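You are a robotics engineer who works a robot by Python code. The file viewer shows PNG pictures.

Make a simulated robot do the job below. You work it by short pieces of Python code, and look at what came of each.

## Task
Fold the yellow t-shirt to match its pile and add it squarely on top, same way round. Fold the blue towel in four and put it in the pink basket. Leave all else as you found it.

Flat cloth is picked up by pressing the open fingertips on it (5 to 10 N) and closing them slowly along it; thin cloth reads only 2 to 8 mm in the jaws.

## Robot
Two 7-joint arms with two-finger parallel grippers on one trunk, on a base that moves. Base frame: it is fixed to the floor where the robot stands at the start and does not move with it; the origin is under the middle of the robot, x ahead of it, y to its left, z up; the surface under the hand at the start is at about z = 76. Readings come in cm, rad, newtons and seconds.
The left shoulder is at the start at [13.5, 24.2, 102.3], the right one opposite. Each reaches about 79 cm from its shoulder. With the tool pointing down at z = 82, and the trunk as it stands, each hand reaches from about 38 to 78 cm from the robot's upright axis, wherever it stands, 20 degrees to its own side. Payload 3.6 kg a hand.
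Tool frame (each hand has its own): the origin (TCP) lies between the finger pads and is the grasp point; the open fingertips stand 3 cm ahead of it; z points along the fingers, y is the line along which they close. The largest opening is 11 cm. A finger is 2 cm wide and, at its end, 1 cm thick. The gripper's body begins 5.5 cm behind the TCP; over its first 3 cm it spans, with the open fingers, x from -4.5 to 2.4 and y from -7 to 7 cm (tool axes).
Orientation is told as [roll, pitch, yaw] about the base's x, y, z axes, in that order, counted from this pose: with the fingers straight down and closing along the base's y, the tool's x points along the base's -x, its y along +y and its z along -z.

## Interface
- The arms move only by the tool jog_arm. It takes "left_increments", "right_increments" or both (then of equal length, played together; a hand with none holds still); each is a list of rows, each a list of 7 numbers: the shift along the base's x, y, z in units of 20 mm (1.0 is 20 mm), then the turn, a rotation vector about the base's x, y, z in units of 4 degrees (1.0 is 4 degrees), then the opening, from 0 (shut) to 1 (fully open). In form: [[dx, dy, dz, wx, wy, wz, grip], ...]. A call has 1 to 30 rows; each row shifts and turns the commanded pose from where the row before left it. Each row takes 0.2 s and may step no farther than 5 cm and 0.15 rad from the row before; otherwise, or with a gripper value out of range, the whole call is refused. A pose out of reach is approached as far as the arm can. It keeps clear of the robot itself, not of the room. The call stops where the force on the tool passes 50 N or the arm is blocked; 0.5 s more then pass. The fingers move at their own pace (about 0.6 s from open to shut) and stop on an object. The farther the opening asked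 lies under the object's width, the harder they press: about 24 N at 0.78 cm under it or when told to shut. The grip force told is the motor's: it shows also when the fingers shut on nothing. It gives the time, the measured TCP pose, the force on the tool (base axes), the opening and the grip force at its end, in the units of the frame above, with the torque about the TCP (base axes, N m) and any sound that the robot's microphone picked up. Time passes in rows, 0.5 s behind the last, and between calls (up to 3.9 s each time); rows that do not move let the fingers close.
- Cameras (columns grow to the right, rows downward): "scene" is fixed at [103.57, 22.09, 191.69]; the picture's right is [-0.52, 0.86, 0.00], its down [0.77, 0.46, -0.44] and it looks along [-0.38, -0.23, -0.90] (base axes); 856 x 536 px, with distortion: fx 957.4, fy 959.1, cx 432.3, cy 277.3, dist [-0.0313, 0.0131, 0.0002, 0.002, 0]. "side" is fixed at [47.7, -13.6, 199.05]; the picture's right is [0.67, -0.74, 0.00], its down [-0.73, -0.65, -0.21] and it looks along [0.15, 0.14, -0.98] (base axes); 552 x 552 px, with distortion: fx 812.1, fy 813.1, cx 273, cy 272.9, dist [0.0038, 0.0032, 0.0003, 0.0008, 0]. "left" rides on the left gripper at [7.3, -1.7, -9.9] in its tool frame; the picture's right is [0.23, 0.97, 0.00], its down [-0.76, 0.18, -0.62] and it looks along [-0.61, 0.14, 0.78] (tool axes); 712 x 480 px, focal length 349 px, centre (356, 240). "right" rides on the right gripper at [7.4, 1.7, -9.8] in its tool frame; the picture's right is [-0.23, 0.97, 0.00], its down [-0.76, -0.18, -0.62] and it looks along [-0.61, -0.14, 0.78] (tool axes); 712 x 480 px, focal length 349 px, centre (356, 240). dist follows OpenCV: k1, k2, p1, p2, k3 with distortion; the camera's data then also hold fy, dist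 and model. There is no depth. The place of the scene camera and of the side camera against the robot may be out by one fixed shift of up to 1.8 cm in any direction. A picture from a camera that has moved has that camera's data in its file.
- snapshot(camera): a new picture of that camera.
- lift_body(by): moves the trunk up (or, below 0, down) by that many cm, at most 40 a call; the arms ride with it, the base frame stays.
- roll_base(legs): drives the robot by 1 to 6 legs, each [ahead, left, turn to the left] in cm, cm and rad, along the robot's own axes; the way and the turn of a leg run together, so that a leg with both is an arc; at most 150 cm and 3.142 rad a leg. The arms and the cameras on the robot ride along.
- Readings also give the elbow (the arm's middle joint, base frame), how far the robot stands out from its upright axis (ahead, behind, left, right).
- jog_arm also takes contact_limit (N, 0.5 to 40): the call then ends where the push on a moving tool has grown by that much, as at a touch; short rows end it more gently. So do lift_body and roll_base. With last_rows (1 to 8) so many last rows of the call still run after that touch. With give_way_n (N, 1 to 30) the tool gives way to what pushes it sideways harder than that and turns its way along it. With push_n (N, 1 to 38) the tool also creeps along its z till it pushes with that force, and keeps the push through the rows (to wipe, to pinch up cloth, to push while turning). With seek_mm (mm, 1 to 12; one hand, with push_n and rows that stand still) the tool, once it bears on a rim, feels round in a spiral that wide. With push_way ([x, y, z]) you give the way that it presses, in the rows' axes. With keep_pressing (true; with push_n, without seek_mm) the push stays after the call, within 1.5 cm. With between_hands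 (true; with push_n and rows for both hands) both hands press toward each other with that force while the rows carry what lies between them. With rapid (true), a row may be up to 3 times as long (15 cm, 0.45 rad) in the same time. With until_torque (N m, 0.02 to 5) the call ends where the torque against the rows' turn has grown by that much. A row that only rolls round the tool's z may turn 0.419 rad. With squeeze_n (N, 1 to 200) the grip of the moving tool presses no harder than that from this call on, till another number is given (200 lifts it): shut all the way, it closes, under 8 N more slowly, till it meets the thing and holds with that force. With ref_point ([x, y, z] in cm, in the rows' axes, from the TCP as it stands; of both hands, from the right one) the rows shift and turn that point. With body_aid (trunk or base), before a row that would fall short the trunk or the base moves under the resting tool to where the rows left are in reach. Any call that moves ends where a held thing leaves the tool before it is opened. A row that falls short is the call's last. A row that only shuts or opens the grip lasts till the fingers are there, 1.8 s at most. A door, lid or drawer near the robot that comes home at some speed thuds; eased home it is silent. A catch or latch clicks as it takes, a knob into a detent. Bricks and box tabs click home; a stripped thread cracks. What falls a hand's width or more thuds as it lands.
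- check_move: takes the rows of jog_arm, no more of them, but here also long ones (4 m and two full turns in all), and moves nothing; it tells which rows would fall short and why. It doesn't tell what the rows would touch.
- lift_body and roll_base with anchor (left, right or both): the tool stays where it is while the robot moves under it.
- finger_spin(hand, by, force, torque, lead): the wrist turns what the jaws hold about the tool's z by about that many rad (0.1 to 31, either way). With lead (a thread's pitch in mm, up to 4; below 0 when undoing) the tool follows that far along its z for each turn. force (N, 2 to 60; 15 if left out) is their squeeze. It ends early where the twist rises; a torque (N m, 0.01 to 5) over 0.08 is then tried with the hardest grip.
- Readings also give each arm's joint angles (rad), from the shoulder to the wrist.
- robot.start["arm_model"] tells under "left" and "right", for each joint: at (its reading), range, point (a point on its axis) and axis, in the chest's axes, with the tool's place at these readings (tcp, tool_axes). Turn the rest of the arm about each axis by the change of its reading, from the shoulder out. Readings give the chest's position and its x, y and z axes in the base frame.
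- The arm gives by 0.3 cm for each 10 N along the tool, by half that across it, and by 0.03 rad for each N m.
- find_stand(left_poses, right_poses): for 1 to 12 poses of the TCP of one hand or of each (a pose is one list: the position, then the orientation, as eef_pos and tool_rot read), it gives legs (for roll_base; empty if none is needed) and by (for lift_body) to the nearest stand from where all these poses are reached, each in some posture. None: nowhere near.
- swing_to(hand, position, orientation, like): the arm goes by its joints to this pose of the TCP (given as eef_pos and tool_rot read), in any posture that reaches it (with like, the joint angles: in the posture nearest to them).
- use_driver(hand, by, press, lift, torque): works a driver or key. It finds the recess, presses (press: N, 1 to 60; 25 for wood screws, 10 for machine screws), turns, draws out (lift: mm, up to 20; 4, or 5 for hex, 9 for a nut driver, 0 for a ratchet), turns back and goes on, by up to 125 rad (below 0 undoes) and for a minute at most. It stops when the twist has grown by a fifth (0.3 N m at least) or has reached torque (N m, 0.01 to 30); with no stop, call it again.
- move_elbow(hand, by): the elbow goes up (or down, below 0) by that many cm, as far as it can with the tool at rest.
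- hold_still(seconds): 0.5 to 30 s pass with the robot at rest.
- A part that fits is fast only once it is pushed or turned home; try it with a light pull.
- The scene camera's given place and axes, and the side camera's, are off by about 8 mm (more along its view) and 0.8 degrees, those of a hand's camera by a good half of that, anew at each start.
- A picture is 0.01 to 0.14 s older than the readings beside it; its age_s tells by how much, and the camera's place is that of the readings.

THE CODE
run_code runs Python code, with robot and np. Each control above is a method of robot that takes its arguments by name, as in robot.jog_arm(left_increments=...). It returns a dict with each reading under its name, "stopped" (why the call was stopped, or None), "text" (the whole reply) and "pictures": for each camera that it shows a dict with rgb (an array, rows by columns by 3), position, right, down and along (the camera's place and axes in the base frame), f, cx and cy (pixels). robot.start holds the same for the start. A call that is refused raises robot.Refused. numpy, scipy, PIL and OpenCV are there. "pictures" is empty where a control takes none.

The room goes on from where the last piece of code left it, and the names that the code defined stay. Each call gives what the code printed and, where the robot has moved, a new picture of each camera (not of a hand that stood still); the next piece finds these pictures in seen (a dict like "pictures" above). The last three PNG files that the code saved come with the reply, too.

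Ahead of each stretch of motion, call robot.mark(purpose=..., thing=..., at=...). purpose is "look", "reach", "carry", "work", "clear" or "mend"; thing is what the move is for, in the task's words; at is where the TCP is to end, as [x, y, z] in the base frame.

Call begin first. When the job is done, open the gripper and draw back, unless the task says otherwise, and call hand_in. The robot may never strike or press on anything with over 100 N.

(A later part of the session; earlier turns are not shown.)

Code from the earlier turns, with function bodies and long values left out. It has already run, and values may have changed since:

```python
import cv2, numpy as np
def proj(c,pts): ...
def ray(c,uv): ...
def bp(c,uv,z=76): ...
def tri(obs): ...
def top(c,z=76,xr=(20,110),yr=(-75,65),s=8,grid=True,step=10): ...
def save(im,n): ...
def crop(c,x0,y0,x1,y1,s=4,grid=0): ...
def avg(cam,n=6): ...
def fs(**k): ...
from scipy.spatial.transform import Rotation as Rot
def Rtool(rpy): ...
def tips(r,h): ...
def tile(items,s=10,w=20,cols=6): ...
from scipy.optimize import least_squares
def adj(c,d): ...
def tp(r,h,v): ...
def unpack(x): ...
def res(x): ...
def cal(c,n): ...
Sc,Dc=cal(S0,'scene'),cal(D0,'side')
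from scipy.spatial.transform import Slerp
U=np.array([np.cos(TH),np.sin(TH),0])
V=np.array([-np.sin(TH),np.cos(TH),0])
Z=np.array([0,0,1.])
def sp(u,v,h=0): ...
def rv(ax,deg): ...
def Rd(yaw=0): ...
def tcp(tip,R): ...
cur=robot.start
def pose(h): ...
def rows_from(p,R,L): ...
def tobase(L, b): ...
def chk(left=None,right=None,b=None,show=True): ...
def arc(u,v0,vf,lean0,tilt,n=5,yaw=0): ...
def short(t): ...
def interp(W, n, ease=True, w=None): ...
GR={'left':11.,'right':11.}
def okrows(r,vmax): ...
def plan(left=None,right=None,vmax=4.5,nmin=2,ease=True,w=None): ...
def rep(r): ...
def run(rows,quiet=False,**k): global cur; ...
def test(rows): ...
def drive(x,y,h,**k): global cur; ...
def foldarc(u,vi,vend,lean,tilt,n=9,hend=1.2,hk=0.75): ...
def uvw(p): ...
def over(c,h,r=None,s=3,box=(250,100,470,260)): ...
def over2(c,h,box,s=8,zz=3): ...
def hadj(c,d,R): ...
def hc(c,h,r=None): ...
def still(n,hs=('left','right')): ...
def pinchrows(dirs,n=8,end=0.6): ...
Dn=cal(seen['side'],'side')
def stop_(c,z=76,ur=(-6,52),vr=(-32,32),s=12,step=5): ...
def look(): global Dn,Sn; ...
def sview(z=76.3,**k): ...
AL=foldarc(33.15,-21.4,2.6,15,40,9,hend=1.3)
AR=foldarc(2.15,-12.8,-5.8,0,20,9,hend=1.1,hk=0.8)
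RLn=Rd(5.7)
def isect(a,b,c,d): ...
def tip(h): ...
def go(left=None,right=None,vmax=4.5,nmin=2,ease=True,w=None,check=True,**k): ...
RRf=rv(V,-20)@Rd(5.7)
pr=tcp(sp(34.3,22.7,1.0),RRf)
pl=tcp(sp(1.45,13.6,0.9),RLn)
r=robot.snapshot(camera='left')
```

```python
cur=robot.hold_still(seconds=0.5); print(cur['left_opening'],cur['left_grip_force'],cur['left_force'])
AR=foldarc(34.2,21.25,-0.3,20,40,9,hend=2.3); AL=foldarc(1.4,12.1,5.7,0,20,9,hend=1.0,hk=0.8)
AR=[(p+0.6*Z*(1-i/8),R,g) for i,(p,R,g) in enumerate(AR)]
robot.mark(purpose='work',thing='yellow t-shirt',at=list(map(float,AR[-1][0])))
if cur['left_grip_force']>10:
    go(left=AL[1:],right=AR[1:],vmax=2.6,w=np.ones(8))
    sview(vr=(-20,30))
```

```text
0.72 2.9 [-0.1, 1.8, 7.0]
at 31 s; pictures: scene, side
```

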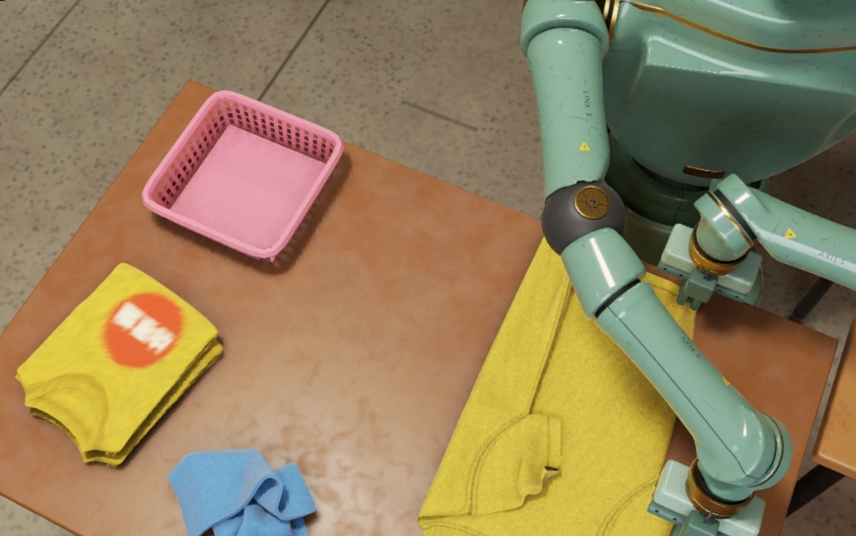

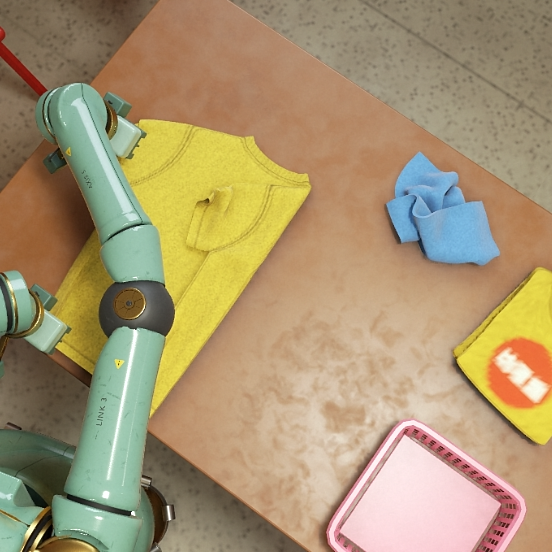

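```python
print(GR)
r=run({'left':[[0,0,0,0,0,0,0]]*2}); print(r['text'])
```

```text
{'left': 0.0, 'right': 0.0}
t 32.2 stopped None base [0.93, 9.95, 0.364] chest [11.88, 14.04, 102.83]
left tcp [38.39, 22.15, 78.94] tip [38.39 22.15 75.94] rot [0.0, 0.0, 0.105] F [-0.2, 1.8, 6.9] open 0.72 2.4 q [1.829, 0.169, -1.651, 2.021, 2.047, -1.84, 2.18]
right tcp [69.11, 34.39, 79.53] tip [70.12 34.5  76.71] rot [0.004, -0.347, 0.1] F [-0.6, 1.3, 6.7] open 0.34 20.9 q [1.838, -0.089, -1.648, 0.723, -2.334, 1.569, -2.475]
time: 32.2
left_eef_pos: [38.39, 22.15, 78.94]
left_tool_rot: [0.0, 0.0, 0.105]
left_force: [-0.2, 1.8, 6.9]
left_mean force: [-0.15, 1.81, 6.93]
left_torque: [0.02, 0.03, -0.01]
left_opening: 0.72
left_grip_force: 2.4
left_joint angles: [1.829, 0.169, -1.651, 2.021, 2.047, -1.84, 2.18]
left_elbow: [33.32, 50.61, 99.72]
right_eef_pos: [69.11, 34.39, 79.53]
right_tool_rot: [0.004, -0.347, 0.1]
right_force: [-0.6, 1.3, 6.7]
right_mean force: [-0.68, 1.21, 6.9]
right_torque: [0.17, -0.04, 0.03]
right_opening: 0.34
right_grip_force: 20.9
right_joint angles: [1.838, -0.089, -1.648, 0.723, -2.334, 1.569, -2.475]
right_elbow: [49.0, 8.31, 100.11]
left joints allow a turn about the tool's z of: [5.585, -1.92]
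trunk travel left (down, up): [-14.2, 62.1]
robot x, y, heading: [0.93, 9.95, 0.364]
stands out: [75.0, 31.0, 33.0, 30.0]
chest position: [11.88, 14.04, 102.83]
chest axes: [[0.8844, 0.3367, -0.3231], [-0.3559, 0.9345, -0.0004], [0.3018, 0.1153, 0.9464]]
at 32 s; pictures: scene, side
```

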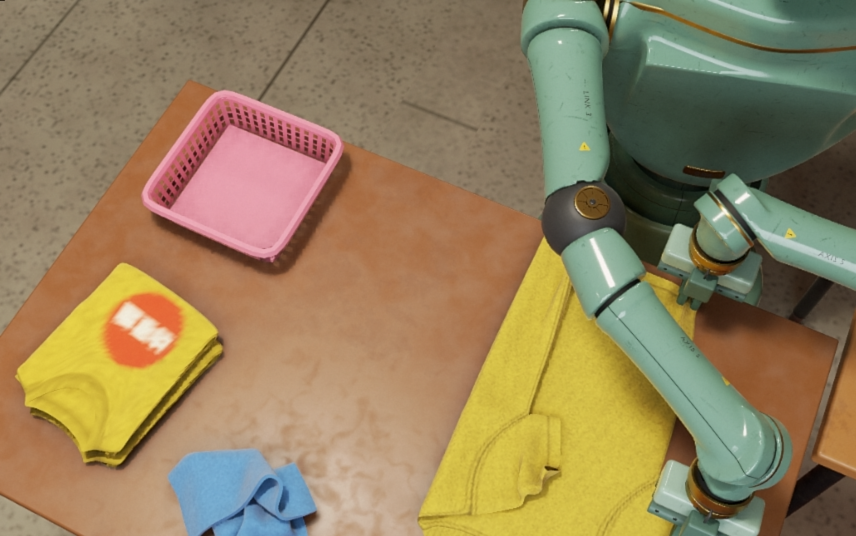

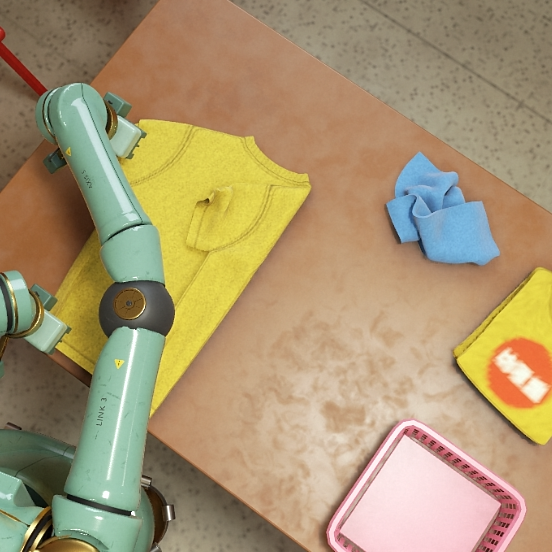

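```python
robot.mark(purpose='mend',thing='yellow t-shirt',at=list(map(float,pose('left')[0])))
r=run({'left':[[0,0,0,0,0,0,0.11],[0,0,0,0,0,0,0],[0,0,0,0,0,0,0]]})
```

```text
t 34.0 stopped None base [0.93, 9.95, 0.364] chest [11.9, 14.02, 102.83]
left tcp [38.39, 22.17, 78.98] tip [38.39 22.16 75.98] rot [-0.002, 0.0, 0.105] F [0.3, -0.2, 2.6] open 0.4 24.3 q [1.829, 0.171, -1.649, 2.023, 2.049, -1.838, 2.178]
right tcp [69.12, 34.37, 79.53] tip [70.13 34.48 76.71] rot [0.004, -0.347, 0.1] F [-1.0, 1.3, 7.0] open 0.34 21.5 q [1.838, -0.089, -1.648, 0.723, -2.334, 1.569, -2.475]
at 34 s; pictures: scene, left, side
```

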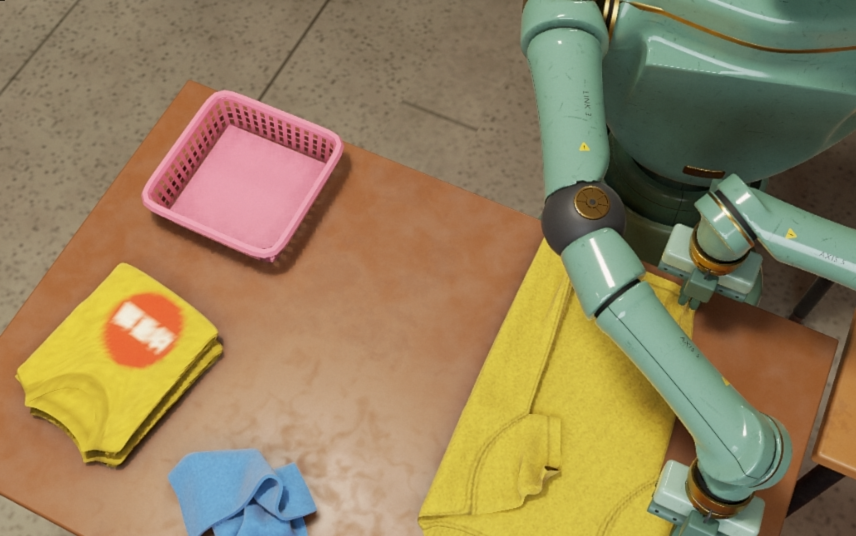

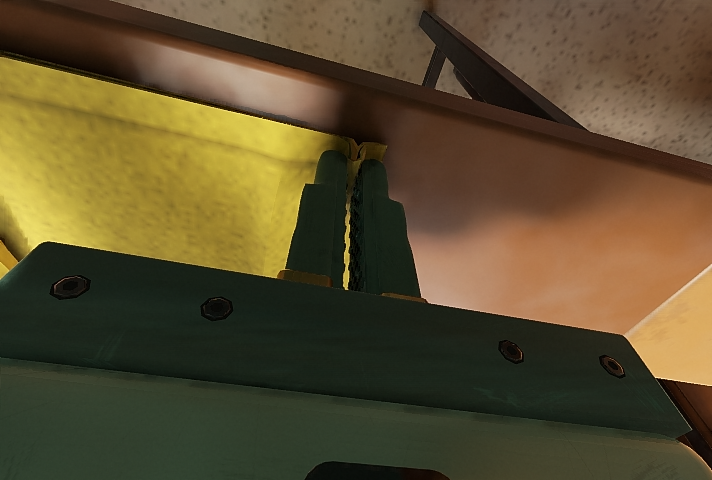

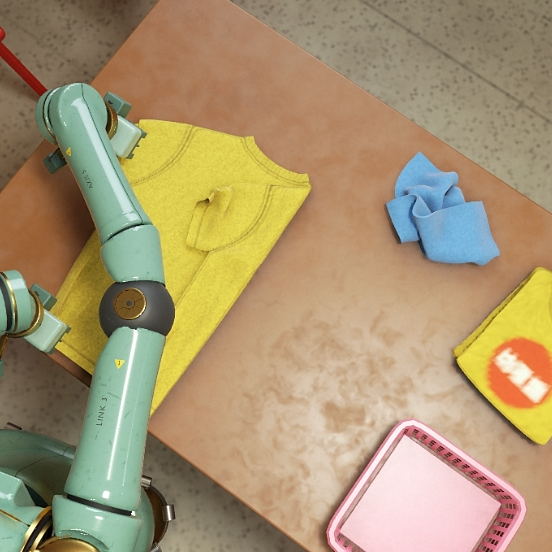

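```python
def pinchrows(dirs,n=6,end=0.5,last=1.35):
    out={}
    for h,d in dirs.items():
        g0=GR[h]; gs=list(np.linspace(g0,last,n))[1:]+[0,0,0]; L=[]; prev=g0
        for g in gs:
            ge=max(g,end); s=np.array(d)*(prev-ge)/2; prev=ge
            L.append([*(s/2),0,0,0,g/11])
        out[h]=L
    return out
robot.mark(purpose='work',thing='yellow t-shirt',at=list(map(float,AR[-1][0])))
go(left=AL[1:],right=AR[1:],vmax=2.6,w=np.ones(8))
sview(vr=(-20,30))
```

```text
22 every row is in reach
t 38.8 stopped None base [0.93, 9.94, 0.364] chest [11.95, 13.99, 102.88]
left tcp [39.19, 14.64, 79.5] tip [39.08 15.67 76.68] rot [0.353, 0.002, 0.1] F [0.8, 0.4, 1.8] open 0.42 24.3 q [2.03, -0.321, -1.817, 1.62, 2.374, -2.0, 2.302]
right tcp [71.49, 11.03, 80.07] tip [72.34 12.92 77.9 ] rot [0.721, -0.269, -0.129] F [-1.0, 0.3, 1.2] open 0.33 20.9 q [1.443, 0.955, -1.197, 1.642, -1.948, 0.97, -2.424]
at 39 s; pictures: scene, right, left, side, a.png
```

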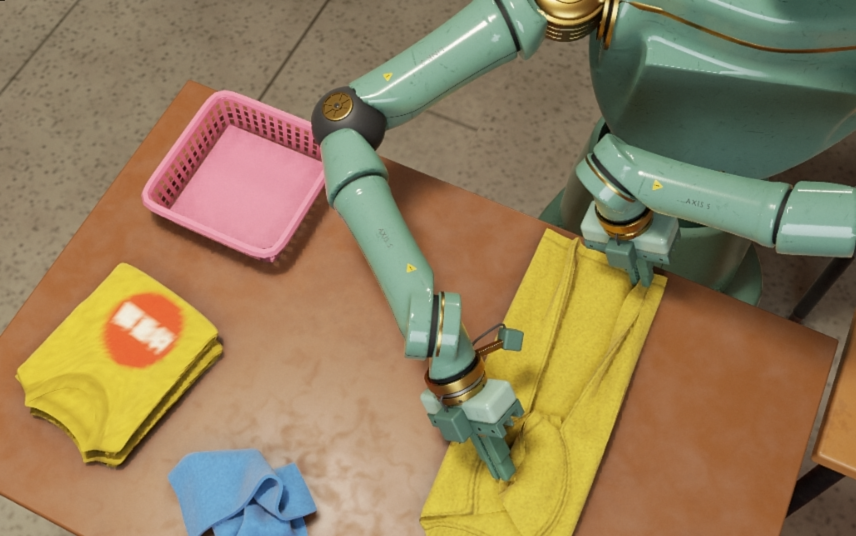

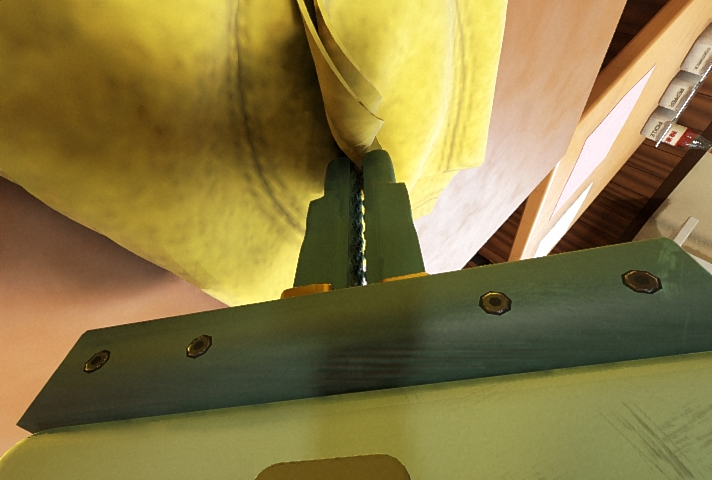

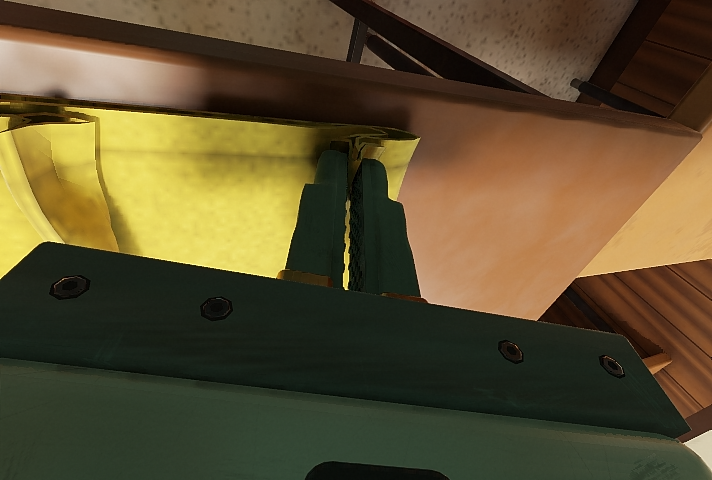

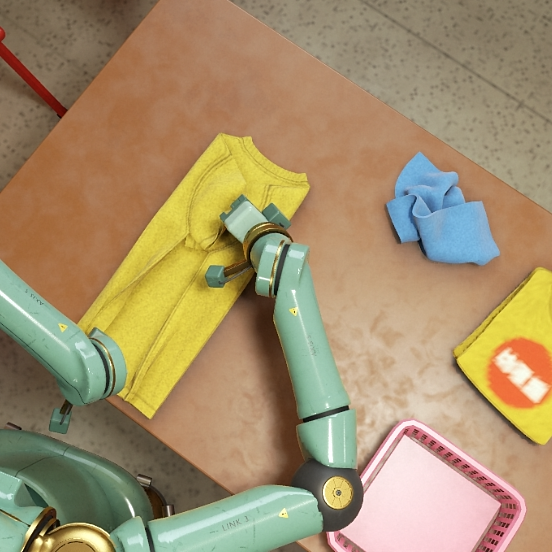

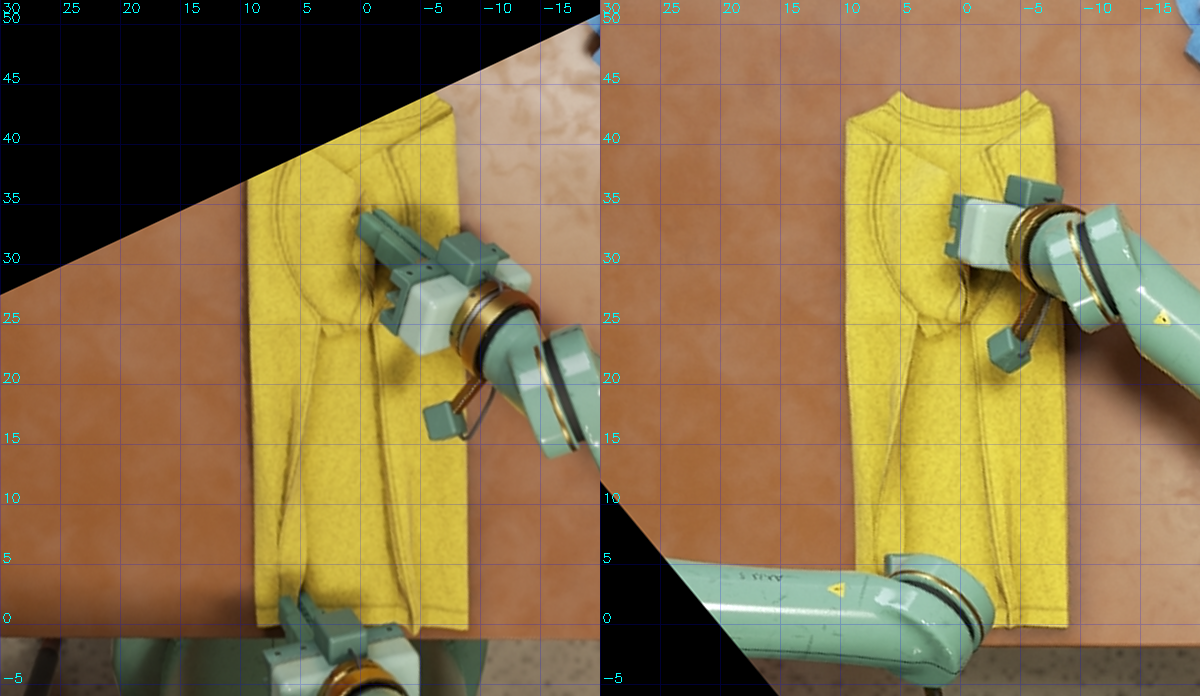

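```python
pL,RLc=pose('left'); pR,RRc=pose('right')
GR['left']=0.4; GR['right']=0.35
WR=[(pR+RRc[:,1]*1.0-0.3*V+0.1*Z,RRc,2.3),(pR+RRc[:,1]*1.0-3.8*V+0.3*Z,RRc,2.6)]
R2=rv(U,6)@Rd(5.7)
WL=[(pL+RLc[:,1]*0.7-0.3*V+0.25*Z,RLc,1.8),(tcp(sp(1.4,1.3,1.1),R2),R2,1.9)]
print(RRc[:,1],RLc[:,1])
robot.mark(purpose='clear',thing='yellow t-shirt',at=list(map(float,WR[-1][0]+5*Z)))
WR.append((WR[-1][0]+5*Z-3*V-2*U,RRc,3.)); WL.append((WL[-1][0]+5*Z,R2,3.))
go(left=WL,right=WR,nmin=11,w=np.array([1,1.3,0.9]))
sview(vr=(-20,30))
# robot's own front, from pictures already taken
def rel(b,q): return np.r_[b[0],b[1],0]+rv(Z,np.degrees(b[2]))@q
def fitrel(obs):
    s=least_squares(lambda q:np.concatenate([proj(c,rel(b,np.array([q[0],0,q[1]])))[0]-uv for c,b,uv in obs]),[20,80]); return s.x,s.fun
print('emblem',fitrel([(Sc,(0.22,0.17,0.001),(608,127)),(Sc,(1.69,1.55,-0.17),(597,130)),(Sc,(0.93,9.94,0.364),(704,172))]))
print('basket rim',tri([(Sc,(341,143)),(Dc,(326,541))]),tri([(Sc,(274,259)),(Dc,(404,420))]),tri([(Sc,(145,201)),(Dc,(524,501))]))
```

```text
[-0.08  0.77  0.64] [-0.09  0.93  0.35]
11 every row is in reach
t 42.0 stopped None base [0.93, 9.95, 0.364] chest [12.0, 14.01, 102.72]
left tcp [39.44, 11.09, 84.71] tip [39.42 11.4  81.73] rot [0.103, -0.003, 0.092] F [-0.2, 0.0, 0.1] open 2.98 0.1 q [2.044, -0.251, -1.623, 1.679, 2.32, -1.913, 2.265]
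right tcp [70.09, 4.88, 86.0] tip [70.94  6.76 83.83] rot [0.721, -0.265, -0.133] F [-0.7, 0.3, 0.2] open 3.12 0.0 q [1.499, 1.157, -1.129, 1.775, -1.827, 1.087, -2.515]
emblem (array([16.05, 72.14]), array([-0.08,  0.91, -0.79, -0.08, -0.45, -1.31]))
basket rim (array([ 43.15, -29.45,  79.58]), [0.04403496567376224, 0.04403496567376774]) (array([ 63.18, -26.93,  79.81]), [0.07659910724662009, 0.07659910724661875]) (array([ 65.44, -46.33,  81.33]), [0.14977110874076344, 0.14977110874076113])
at 42 s; pictures: scene, right, left, side, a.png
```

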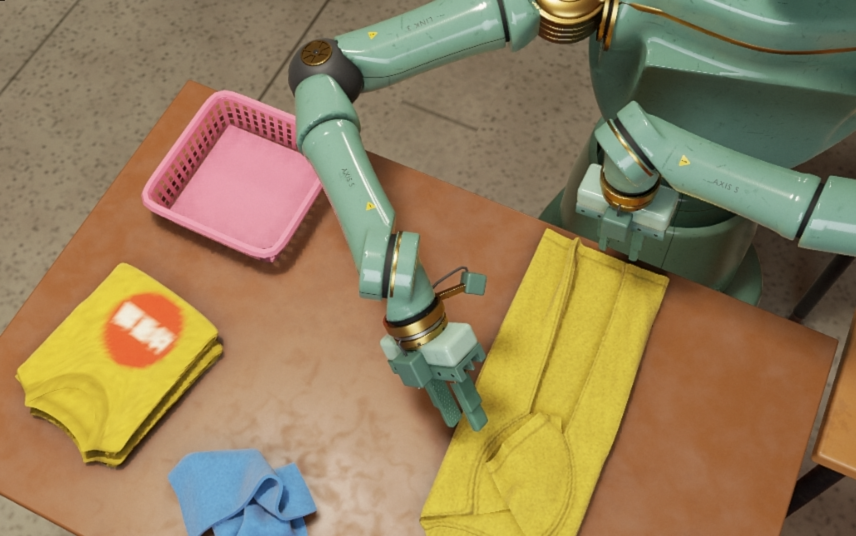

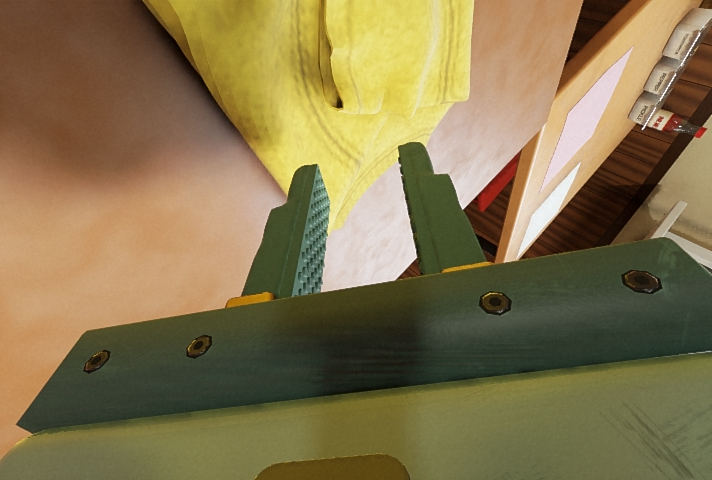

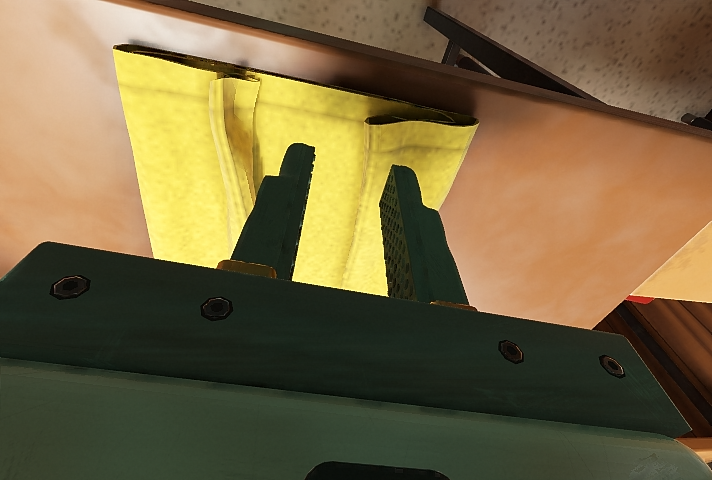

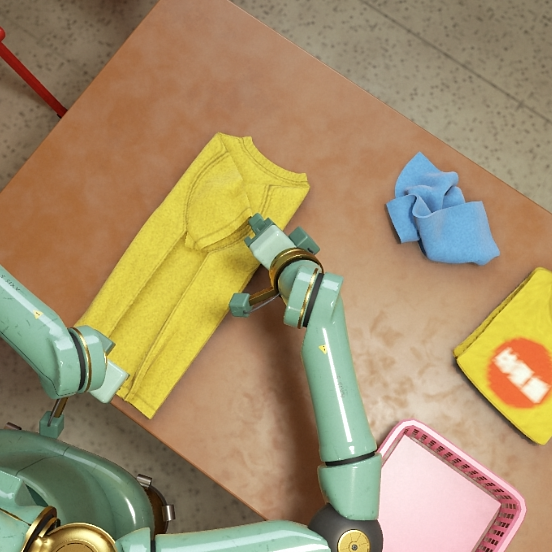

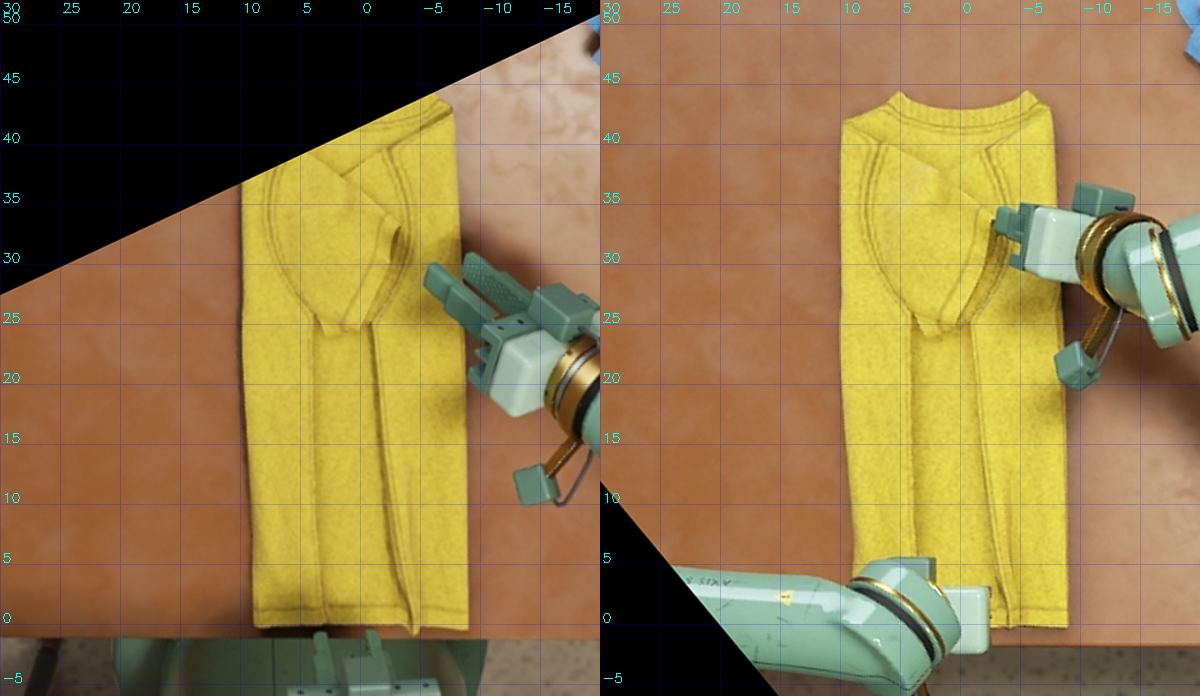

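```python
def Rh(side,back=0,out=8,yaw=-90):
    # closing along the strip; back>0: wrist farther ahead than the tips; out: wrist leaned outward
    s=1 if side=='left' else -1
    return rv(V,back)@rv(U,-s*out)@Rd(5.7+yaw)
print(Rh('left',20)[:,2],Rh('right',20)[:,2],Rh('left')[:,0])
def half(side,v0,v1,out):
    return [(tcp(sp(u,v0+(v1-v0)*k,h),Rh(side,b,out)),Rh(side,b,out),0) for u,h,b,k in[(2.2,6,0,0),(2.2,.5,0,0),(8,10,5,.2),(17,14.5,15,.4),(27,14.5,22,.6),(34,9,30,.8),(38.2,2.5,38,1),(42,3,25,1)]]
for out in(5,10):
  A=half('left',7.6,8.6,out);B=half('right',-7.8,-6.8,out)
  for b in[(0,6,0.1),(3,6.5,0.1),(5,6.7,0.1),(7,7,0.1)]:
    print(out,b,short(chk(left=A[:4],right=B[:4],b=b,show=False)))
  for b in[(12,7.5,0.1),(14,7.6,0.1),(16,7.8,0.1)]:
    print(out,b,short(chk(left=A[4:],right=B[4:],b=b,show=False)))
```

```text
[-0.32 -0.17 -0.93] [-0.35  0.1  -0.93] [-0.1   0.99 -0.14]
5 (0, 6, 0.1) OK
5 (3, 6.5, 0.1) OK
5 (5, 6.7, 0.1) OK
5 (7, 7, 0.1) OK
5 (12, 7.5, 0.1) [('left hand', 'row 1, 2, 3, 4 ', 'joint 5 at its end (1 is at the shoulder)', '0.7'), ('right hand', 'row 3, 4 ', 'the arm is stretched', '7.2')]
5 (14, 7.6, 0.1) [('left hand', 'row 1, 2, 3, 4 ', 'joint 5 at its end (1 is at the shoulder)', '0.5'), ('right hand', 'row 3, 4 ', 'the arm is stretched', '4.9')]
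5 (16, 7.8, 0.1) [('left hand', 'row 2, 3, 4 ', 'joint 5 at its end (1 is at the shoulder)', '8.0'), ('right hand', 'row 3, 4 ', 'the arm is stretched', '2.6')]
10 (0, 6, 0.1) OK
10 (3, 6.5, 0.1) OK
10 (5, 6.7, 0.1) OK
10 (7, 7, 0.1) [('left hand', 'row 1, 2 ', 'joint 4 at its end (1 is at the shoulder)', '0.6'), ('right hand', 'row 1, 2 ', 'joint 4 at its end (1 is at the shoulder)', '4.9')]
10 (12, 7.5, 0.1) [('left hand', 'row 2, 3, 4 ', 'joint 5 at its end (1 is at the shoulder)', '5.6'), ('right hand', 'row 3, 4 ', 'the arm is stretched', '6.5')]
10 (14, 7.6, 0.1) [('left hand', 'row 2, 3, 4 ', 'joint 5 at its end (1 is at the shoulder)', '4.5'), ('right hand', 'row 3, 4 ', 'the arm is stretched', '4.2')]
10 (16, 7.8, 0.1) [('left hand', 'row 2, 3, 4 ', 'joint 5 at its end (1 is at the shoulder)', '3.1'), ('right hand', 'row 3, 4 ', 'the arm is stretched', '1.9')]
at 42 s; pictures: scene, side
```

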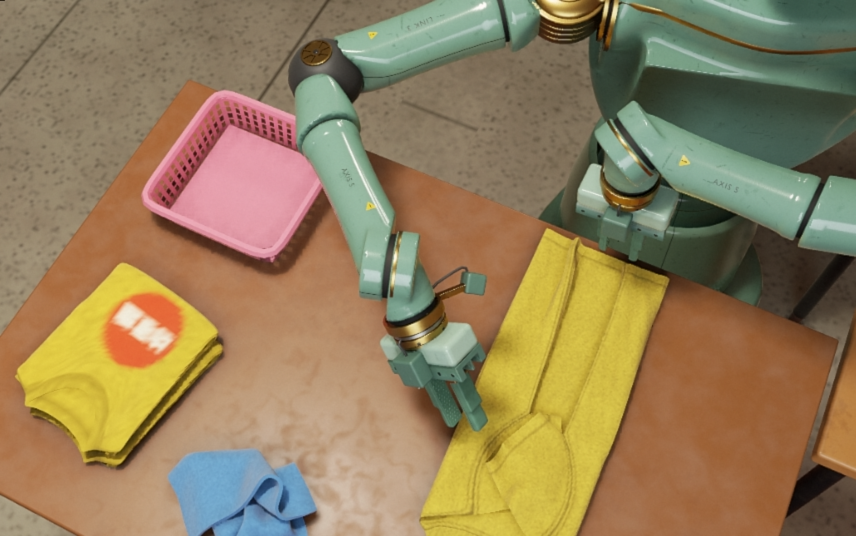

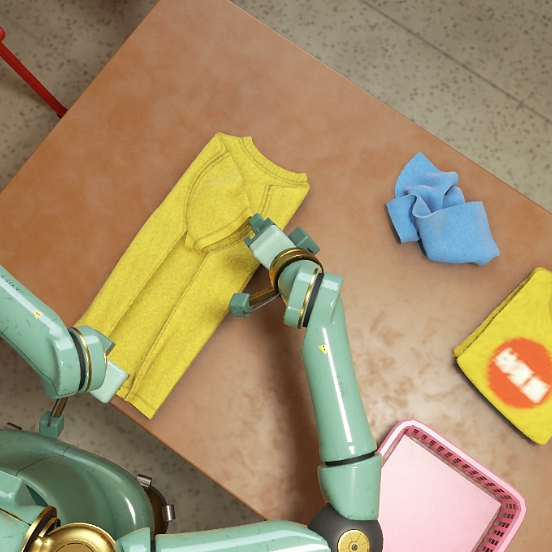

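```python
def half(side,v0,v1,out,T):
    return [(tcp(sp(u,v0+(v1-v0)*k,h),Rh(side,b,out)),Rh(side,b,out),0) for u,h,b,k in[(2.2,6,0,0),(2.2,.5,0,0),(8,10,0,.2),(17,14.5,0,.4),(27,14.5,0,.6),(34,9,T/2,.8),(38.2,2.5,T,1),(43,2.6,T/4,1),(43,8,0,1)]]
for T in(15,20,25):
  A=half('left',7.6,8.6,6,T);B=half('right',-7.8,-6.8,6,T)
  for b in[(14,7.6,0.1),(16,7.8,0.1)]:
    print(T,b,short(chk(left=A[4:],right=B[4:],b=b,show=False)))
```

```text
15 (14, 7.6, 0.1) OK
15 (16, 7.8, 0.1) OK
20 (14, 7.6, 0.1) OK
20 (16, 7.8, 0.1) OK
25 (14, 7.6, 0.1) OK
25 (16, 7.8, 0.1) OK
at 42 s; pictures: scene, side
```

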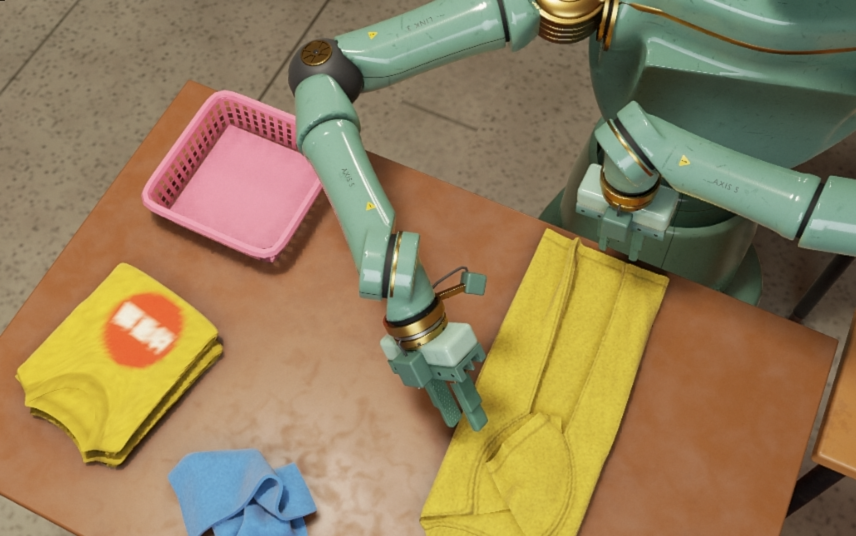

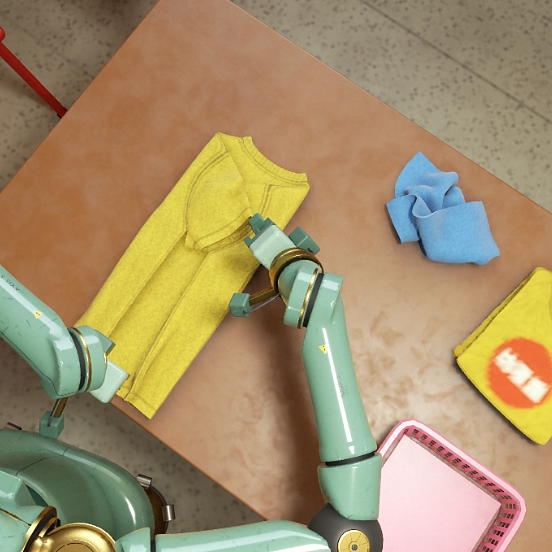

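```python
B3=(5,6.7,0.1)
RL=Rh('left',0,6); RR=Rh('right',0,6)
tl,tr=tobase([(tcp(sp(2.2,7.6,5),RL),RL,3.6),(tcp(sp(2.8,-7.8,5),RR),RR,3.6)],B3)
print(tl[0],tr[0])
robot.mark(purpose='reach',thing='yellow t-shirt',at=list(map(float,tcp(sp(2.2,7.6,5),RL))))
pL,RLc=pose('left'); pR,RRc=pose('right')
mid=lambda A,B,k=.5: Slerp([0,1],Rot.from_matrix([A,B]))(k).as_matrix()
go(left=[((pL+tl[0])/2+np.array([0,3,1.]),mid(RLc,tl[1]),3.6),tl],right=[((pR+tr[0])/2+np.array([1,-4,3.]),mid(RRc,tr[1]),3.6),tr],nmin=8)
drive(*B3)
cr,cl=None,None
```

```text
[31.37 29.94 83.68] [37.63 15.17 83.68]
16 every row is in reach
t 45.7 stopped None base [0.93, 9.94, 0.364] chest [11.94, 14.01, 102.86]
left tcp [31.38, 29.99, 83.71] tip [31.5  29.7  80.73] rot [0.003, -0.105, -1.206] F [-0.4, -0.7, -0.1] open 3.58 0.0 q [1.602, 0.522, -1.279, 2.443, 2.243, -2.189, 1.066]
right tcp [37.61, 15.21, 83.75] tip [37.5  15.51 80.77] rot [0.002, 0.108, -1.208] F [-0.1, 0.2, -0.2] open 3.42 0.1 q [1.625, 0.534, -1.295, 2.426, -2.409, 2.15, -0.469]
t 47.0 stopped None base [5.31, 6.71, 0.098] chest [16.71, 7.9, 102.87]
left tcp [39.66, 18.28, 83.71] tip [39.7  17.97 80.73] rot [0.004, -0.105, -1.468] F [0.1, 0.4, -0.5] open 3.58 0.1 q [1.604, 0.52, -1.281, 2.442, 2.243, -2.19, 1.07]
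right tcp [41.72, 2.38, 83.74] tip [41.7   2.69 80.76] rot [0.004, 0.105, -1.467] F [0.1, 0.4, -0.1] open 3.42 0.0 q [1.627, 0.532, -1.299, 2.429, -2.41, 2.152, -0.468]
at 47 s; pictures: scene, right, left, side
```

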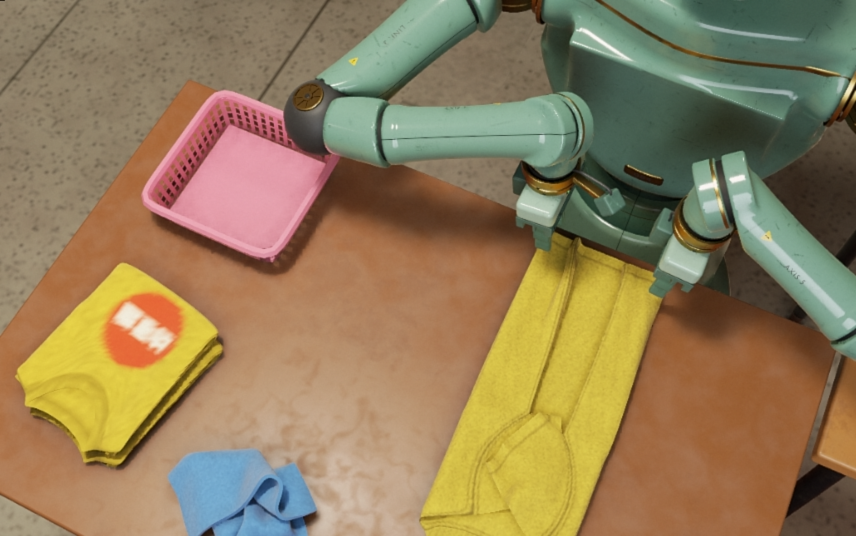

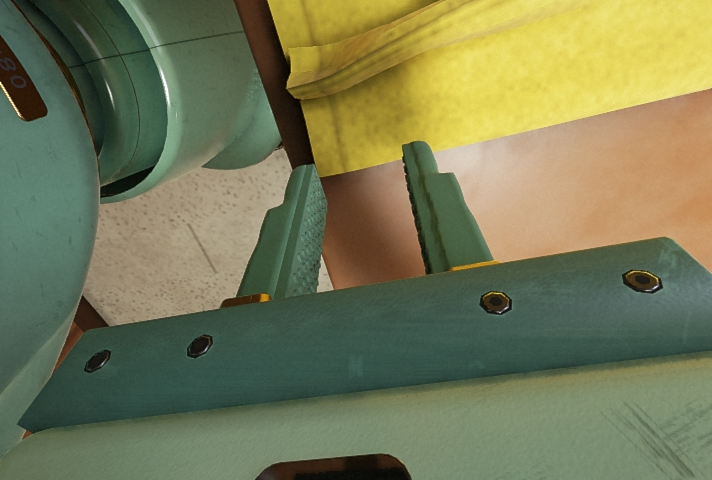

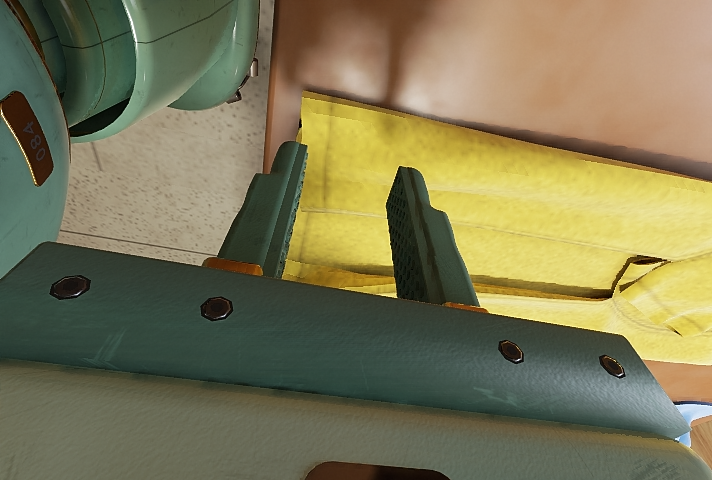

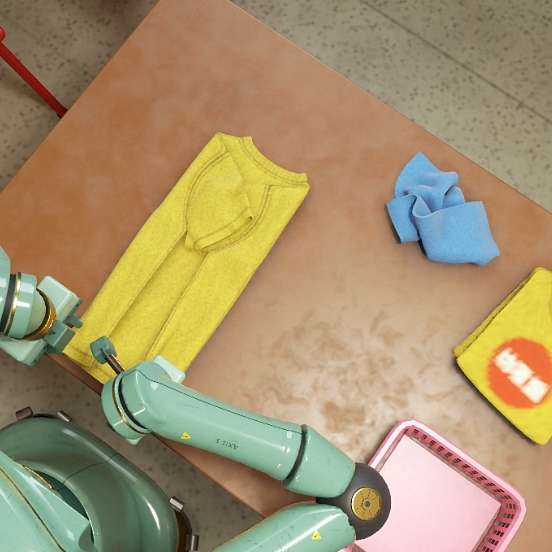

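```python
cr,cl=hc(seen['right'],'right'),hc(seen['left'],'left'); Sn=cal(seen['scene'],'scene')
print('R corner',uvw(bp(cr,[(320,178),(500,136)],76.4)),'L corner',uvw(bp(cl,[(304,91),(470,127)],76.2)))
print('table edge',uvw(bp(cr,[(236,5),(290,165)],76)),uvw(bp(cl,[(274,5),(263,168)],75.7)))
b=cur['robot x, y, heading']
def torel(p): return rv(Z,-np.degrees(b[2]))@(p-np.r_[b[0],b[1],0])
p,e=tri([(cl,(26,138)),(Sn,(644,175))]); print('emblem',torel(p),e)
# outlines cut with the robot's middle plane
def midplane(c,uvs):
    o,v=ray(c,uvs); n=rv(Z,np.degrees(b[2]))@np.array([0,1,0]); t=((np.r_[b[0],b[1],0]-o)@n)/(v@n); return np.array([torel(o+vv*tt) for vv,tt in zip(v,t)])
print(midplane(cr,[(45,0),(75,70),(95,150),(99,210),(88,280),(70,330),(35,400)]))
print(midplane(cl,[(20,0),(50,60),(68,130),(67,200),(57,240)]))
print('waist rim seam',midplane(cr,[(160,47),(240,33)]))
print(cr['position'],cl['position'])
```

```text
R corner [[ 0.07 -9.02  0.7 ]
 [ 9.61 -8.76  0.7 ]] L corner [[-0.33  8.91  0.5 ]
 [ 8.02  9.15  0.5 ]]
table edge [[-1.39 -0.63  0.3 ]
 [-1.42 -8.09  0.3 ]] [[-2.03 11.91  0.  ]
 [-2.08  3.76  0.  ]]
emblem [16.02  0.26 72.8 ] [0.2977573695758195, 0.29775736957582644]
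[[ 28.88  -0.    83.18]
 [ -0.41  -0.    45.64]
 [ 48.55  -0.   107.61]
 [ 43.13  -0.   100.44]
 [ 41.33   0.    97.75]
 [ 40.81   0.    96.78]
 [ 40.46   0.    95.91]]
[[ 1.03 -0.   50.26]
 [10.37 -0.   61.49]
 [16.88  0.   70.76]
 [20.47  0.   77.35]
 [21.63  0.   80.29]]
waist rim seam [[11.16 -0.   44.64]
 [12.61  0.   15.54]]
[42.42  8.21 94.19] [37.44 25.92 92.72]
at 47 s; pictures: none, as the robot has not moved
```

```python
pl=tcp(sp(2.15,7.75,1.3),RL); pr=tcp(sp(2.5,-7.85,1.5),RR)
robot.mark(purpose='reach',thing='yellow t-shirt',at=list(map(float,pl-0.7*Z)))
go(left=[(pl,RL,3.6)],right=[(pr,RR,3.6)],nmin=4,quiet=True)
r=run(still(6),push_n=8,push_way=[0,0,-1])
if min(r['left_force'][2],r['right_force'][2])>5:
    robot.mark(purpose='work',thing='yellow t-shirt',at=list(map(float,pose('left')[0]+1.5*U)))
    r=run(pinchrows({'left':U*1.1,'right':U*1.1},last=1.6,end=0.8),push_n=8,push_way=[0,0,-1])
sview(vr=(-20,30)); print(uvw(tip('left')),uvw(tip('right')))
```

```text
4 every row is in reach
t 49.6 stopped None base [5.31, 6.7, 0.098] chest [16.65, 7.78, 102.89]
left tcp [39.54, 18.12, 79.16] tip [39.59 17.8  76.18] rot [0.005, -0.108, -1.468] F [0.0, -1.3, 7.0] open 3.58 0.0 q [1.45, 0.538, -1.33, 2.435, 2.051, -2.187, 1.005]
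right tcp [41.53, 1.98, 79.33] tip [41.51  2.3  76.35] rot [0.004, 0.107, -1.467] F [-0.1, 0.2, 7.8] open 3.42 0.0 q [1.541, 0.565, -1.403, 2.429, -2.519, 2.063, -0.457]
t 51.5 stopped None base [5.31, 6.7, 0.098] chest [16.63, 7.79, 102.88]
left tcp [40.96, 18.18, 79.11] tip [40.98 17.86 76.13] rot [-0.003, -0.106, -1.473] F [-2.6, -0.3, 7.4] open 0.23 21.3 q [1.447, 0.539, -1.311, 2.381, 2.061, -2.182, 0.941]
right tcp [42.96, 2.15, 79.34] tip [42.92  2.47 76.36] rot [-0.002, 0.108, -1.47] F [-2.0, 0.6, 6.7] open 0.7 4.8 q [1.548, 0.576, -1.393, 2.381, -2.492, 2.042, -0.499]
[[3.55 7.59 0.43]] [[ 3.95 -7.92  0.66]]
at 51 s; pictures: scene, right, left, side, a.png
```

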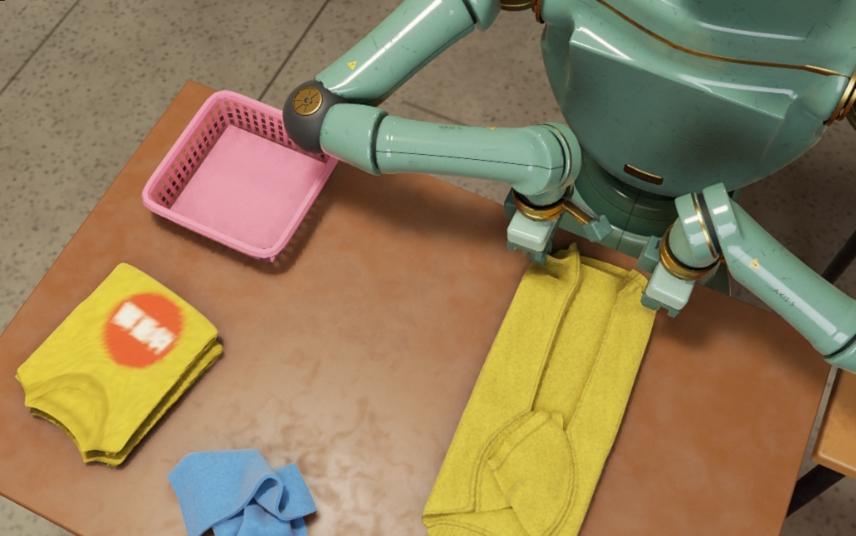

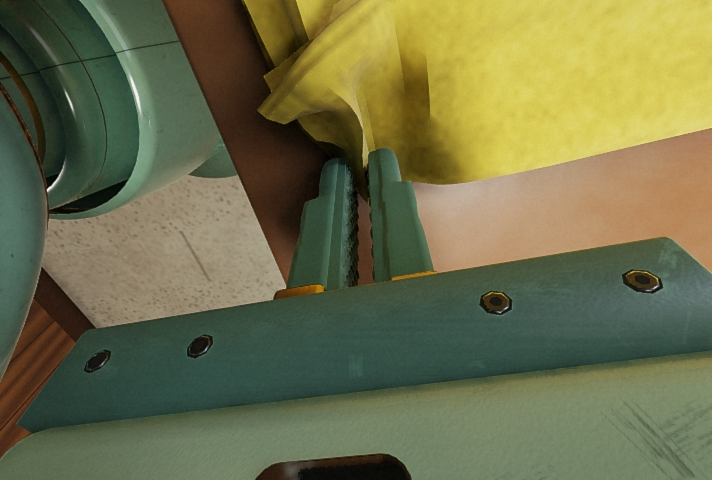

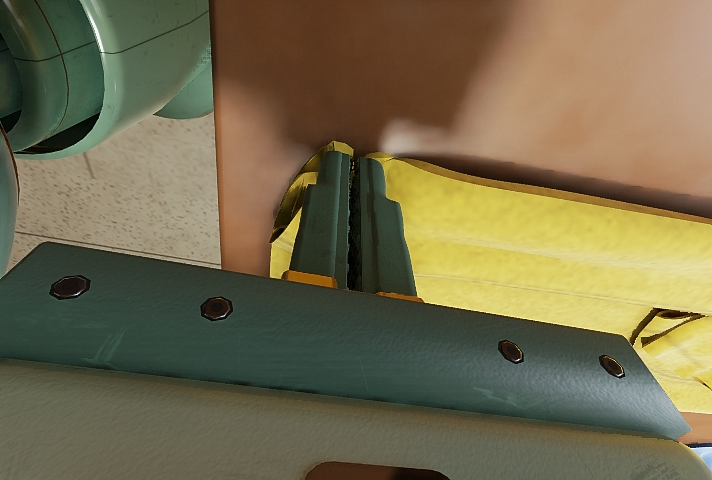

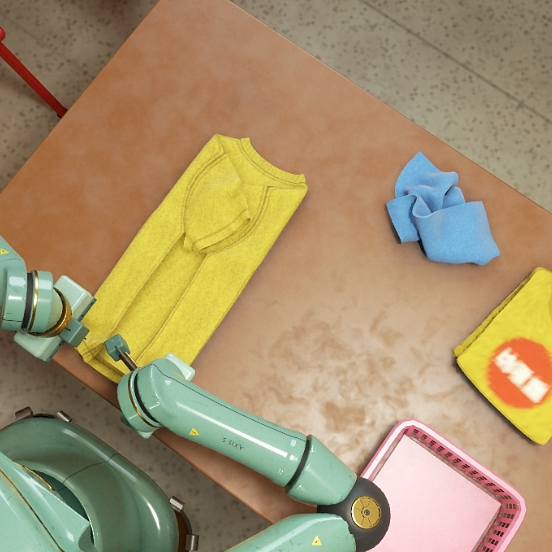

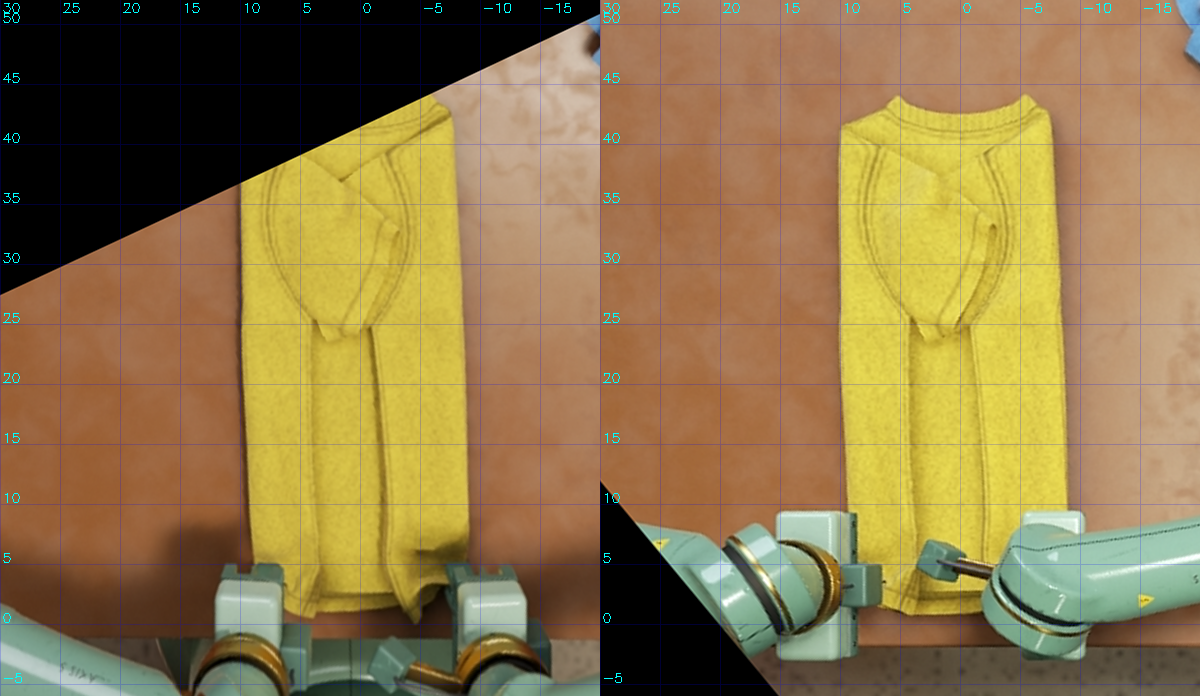

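```python
def gam(im,g=0.6): return (255*(im/255.)**g).astype(np.uint8)
a=avg('left',4); b_=avg('right',4)
save(np.hstack([gam(crop(a,255,120,435,290,4)),gam(crop(b_,245,60,425,230,4))]),'a.png')
save(gam(crop(Sn,510,225,690,320,7)),'b.png'); save(gam(crop(Dn,60,300,200,410,8)),'c.png')
```

```text
at 51 s; pictures: a.png, b.png, c.png
```

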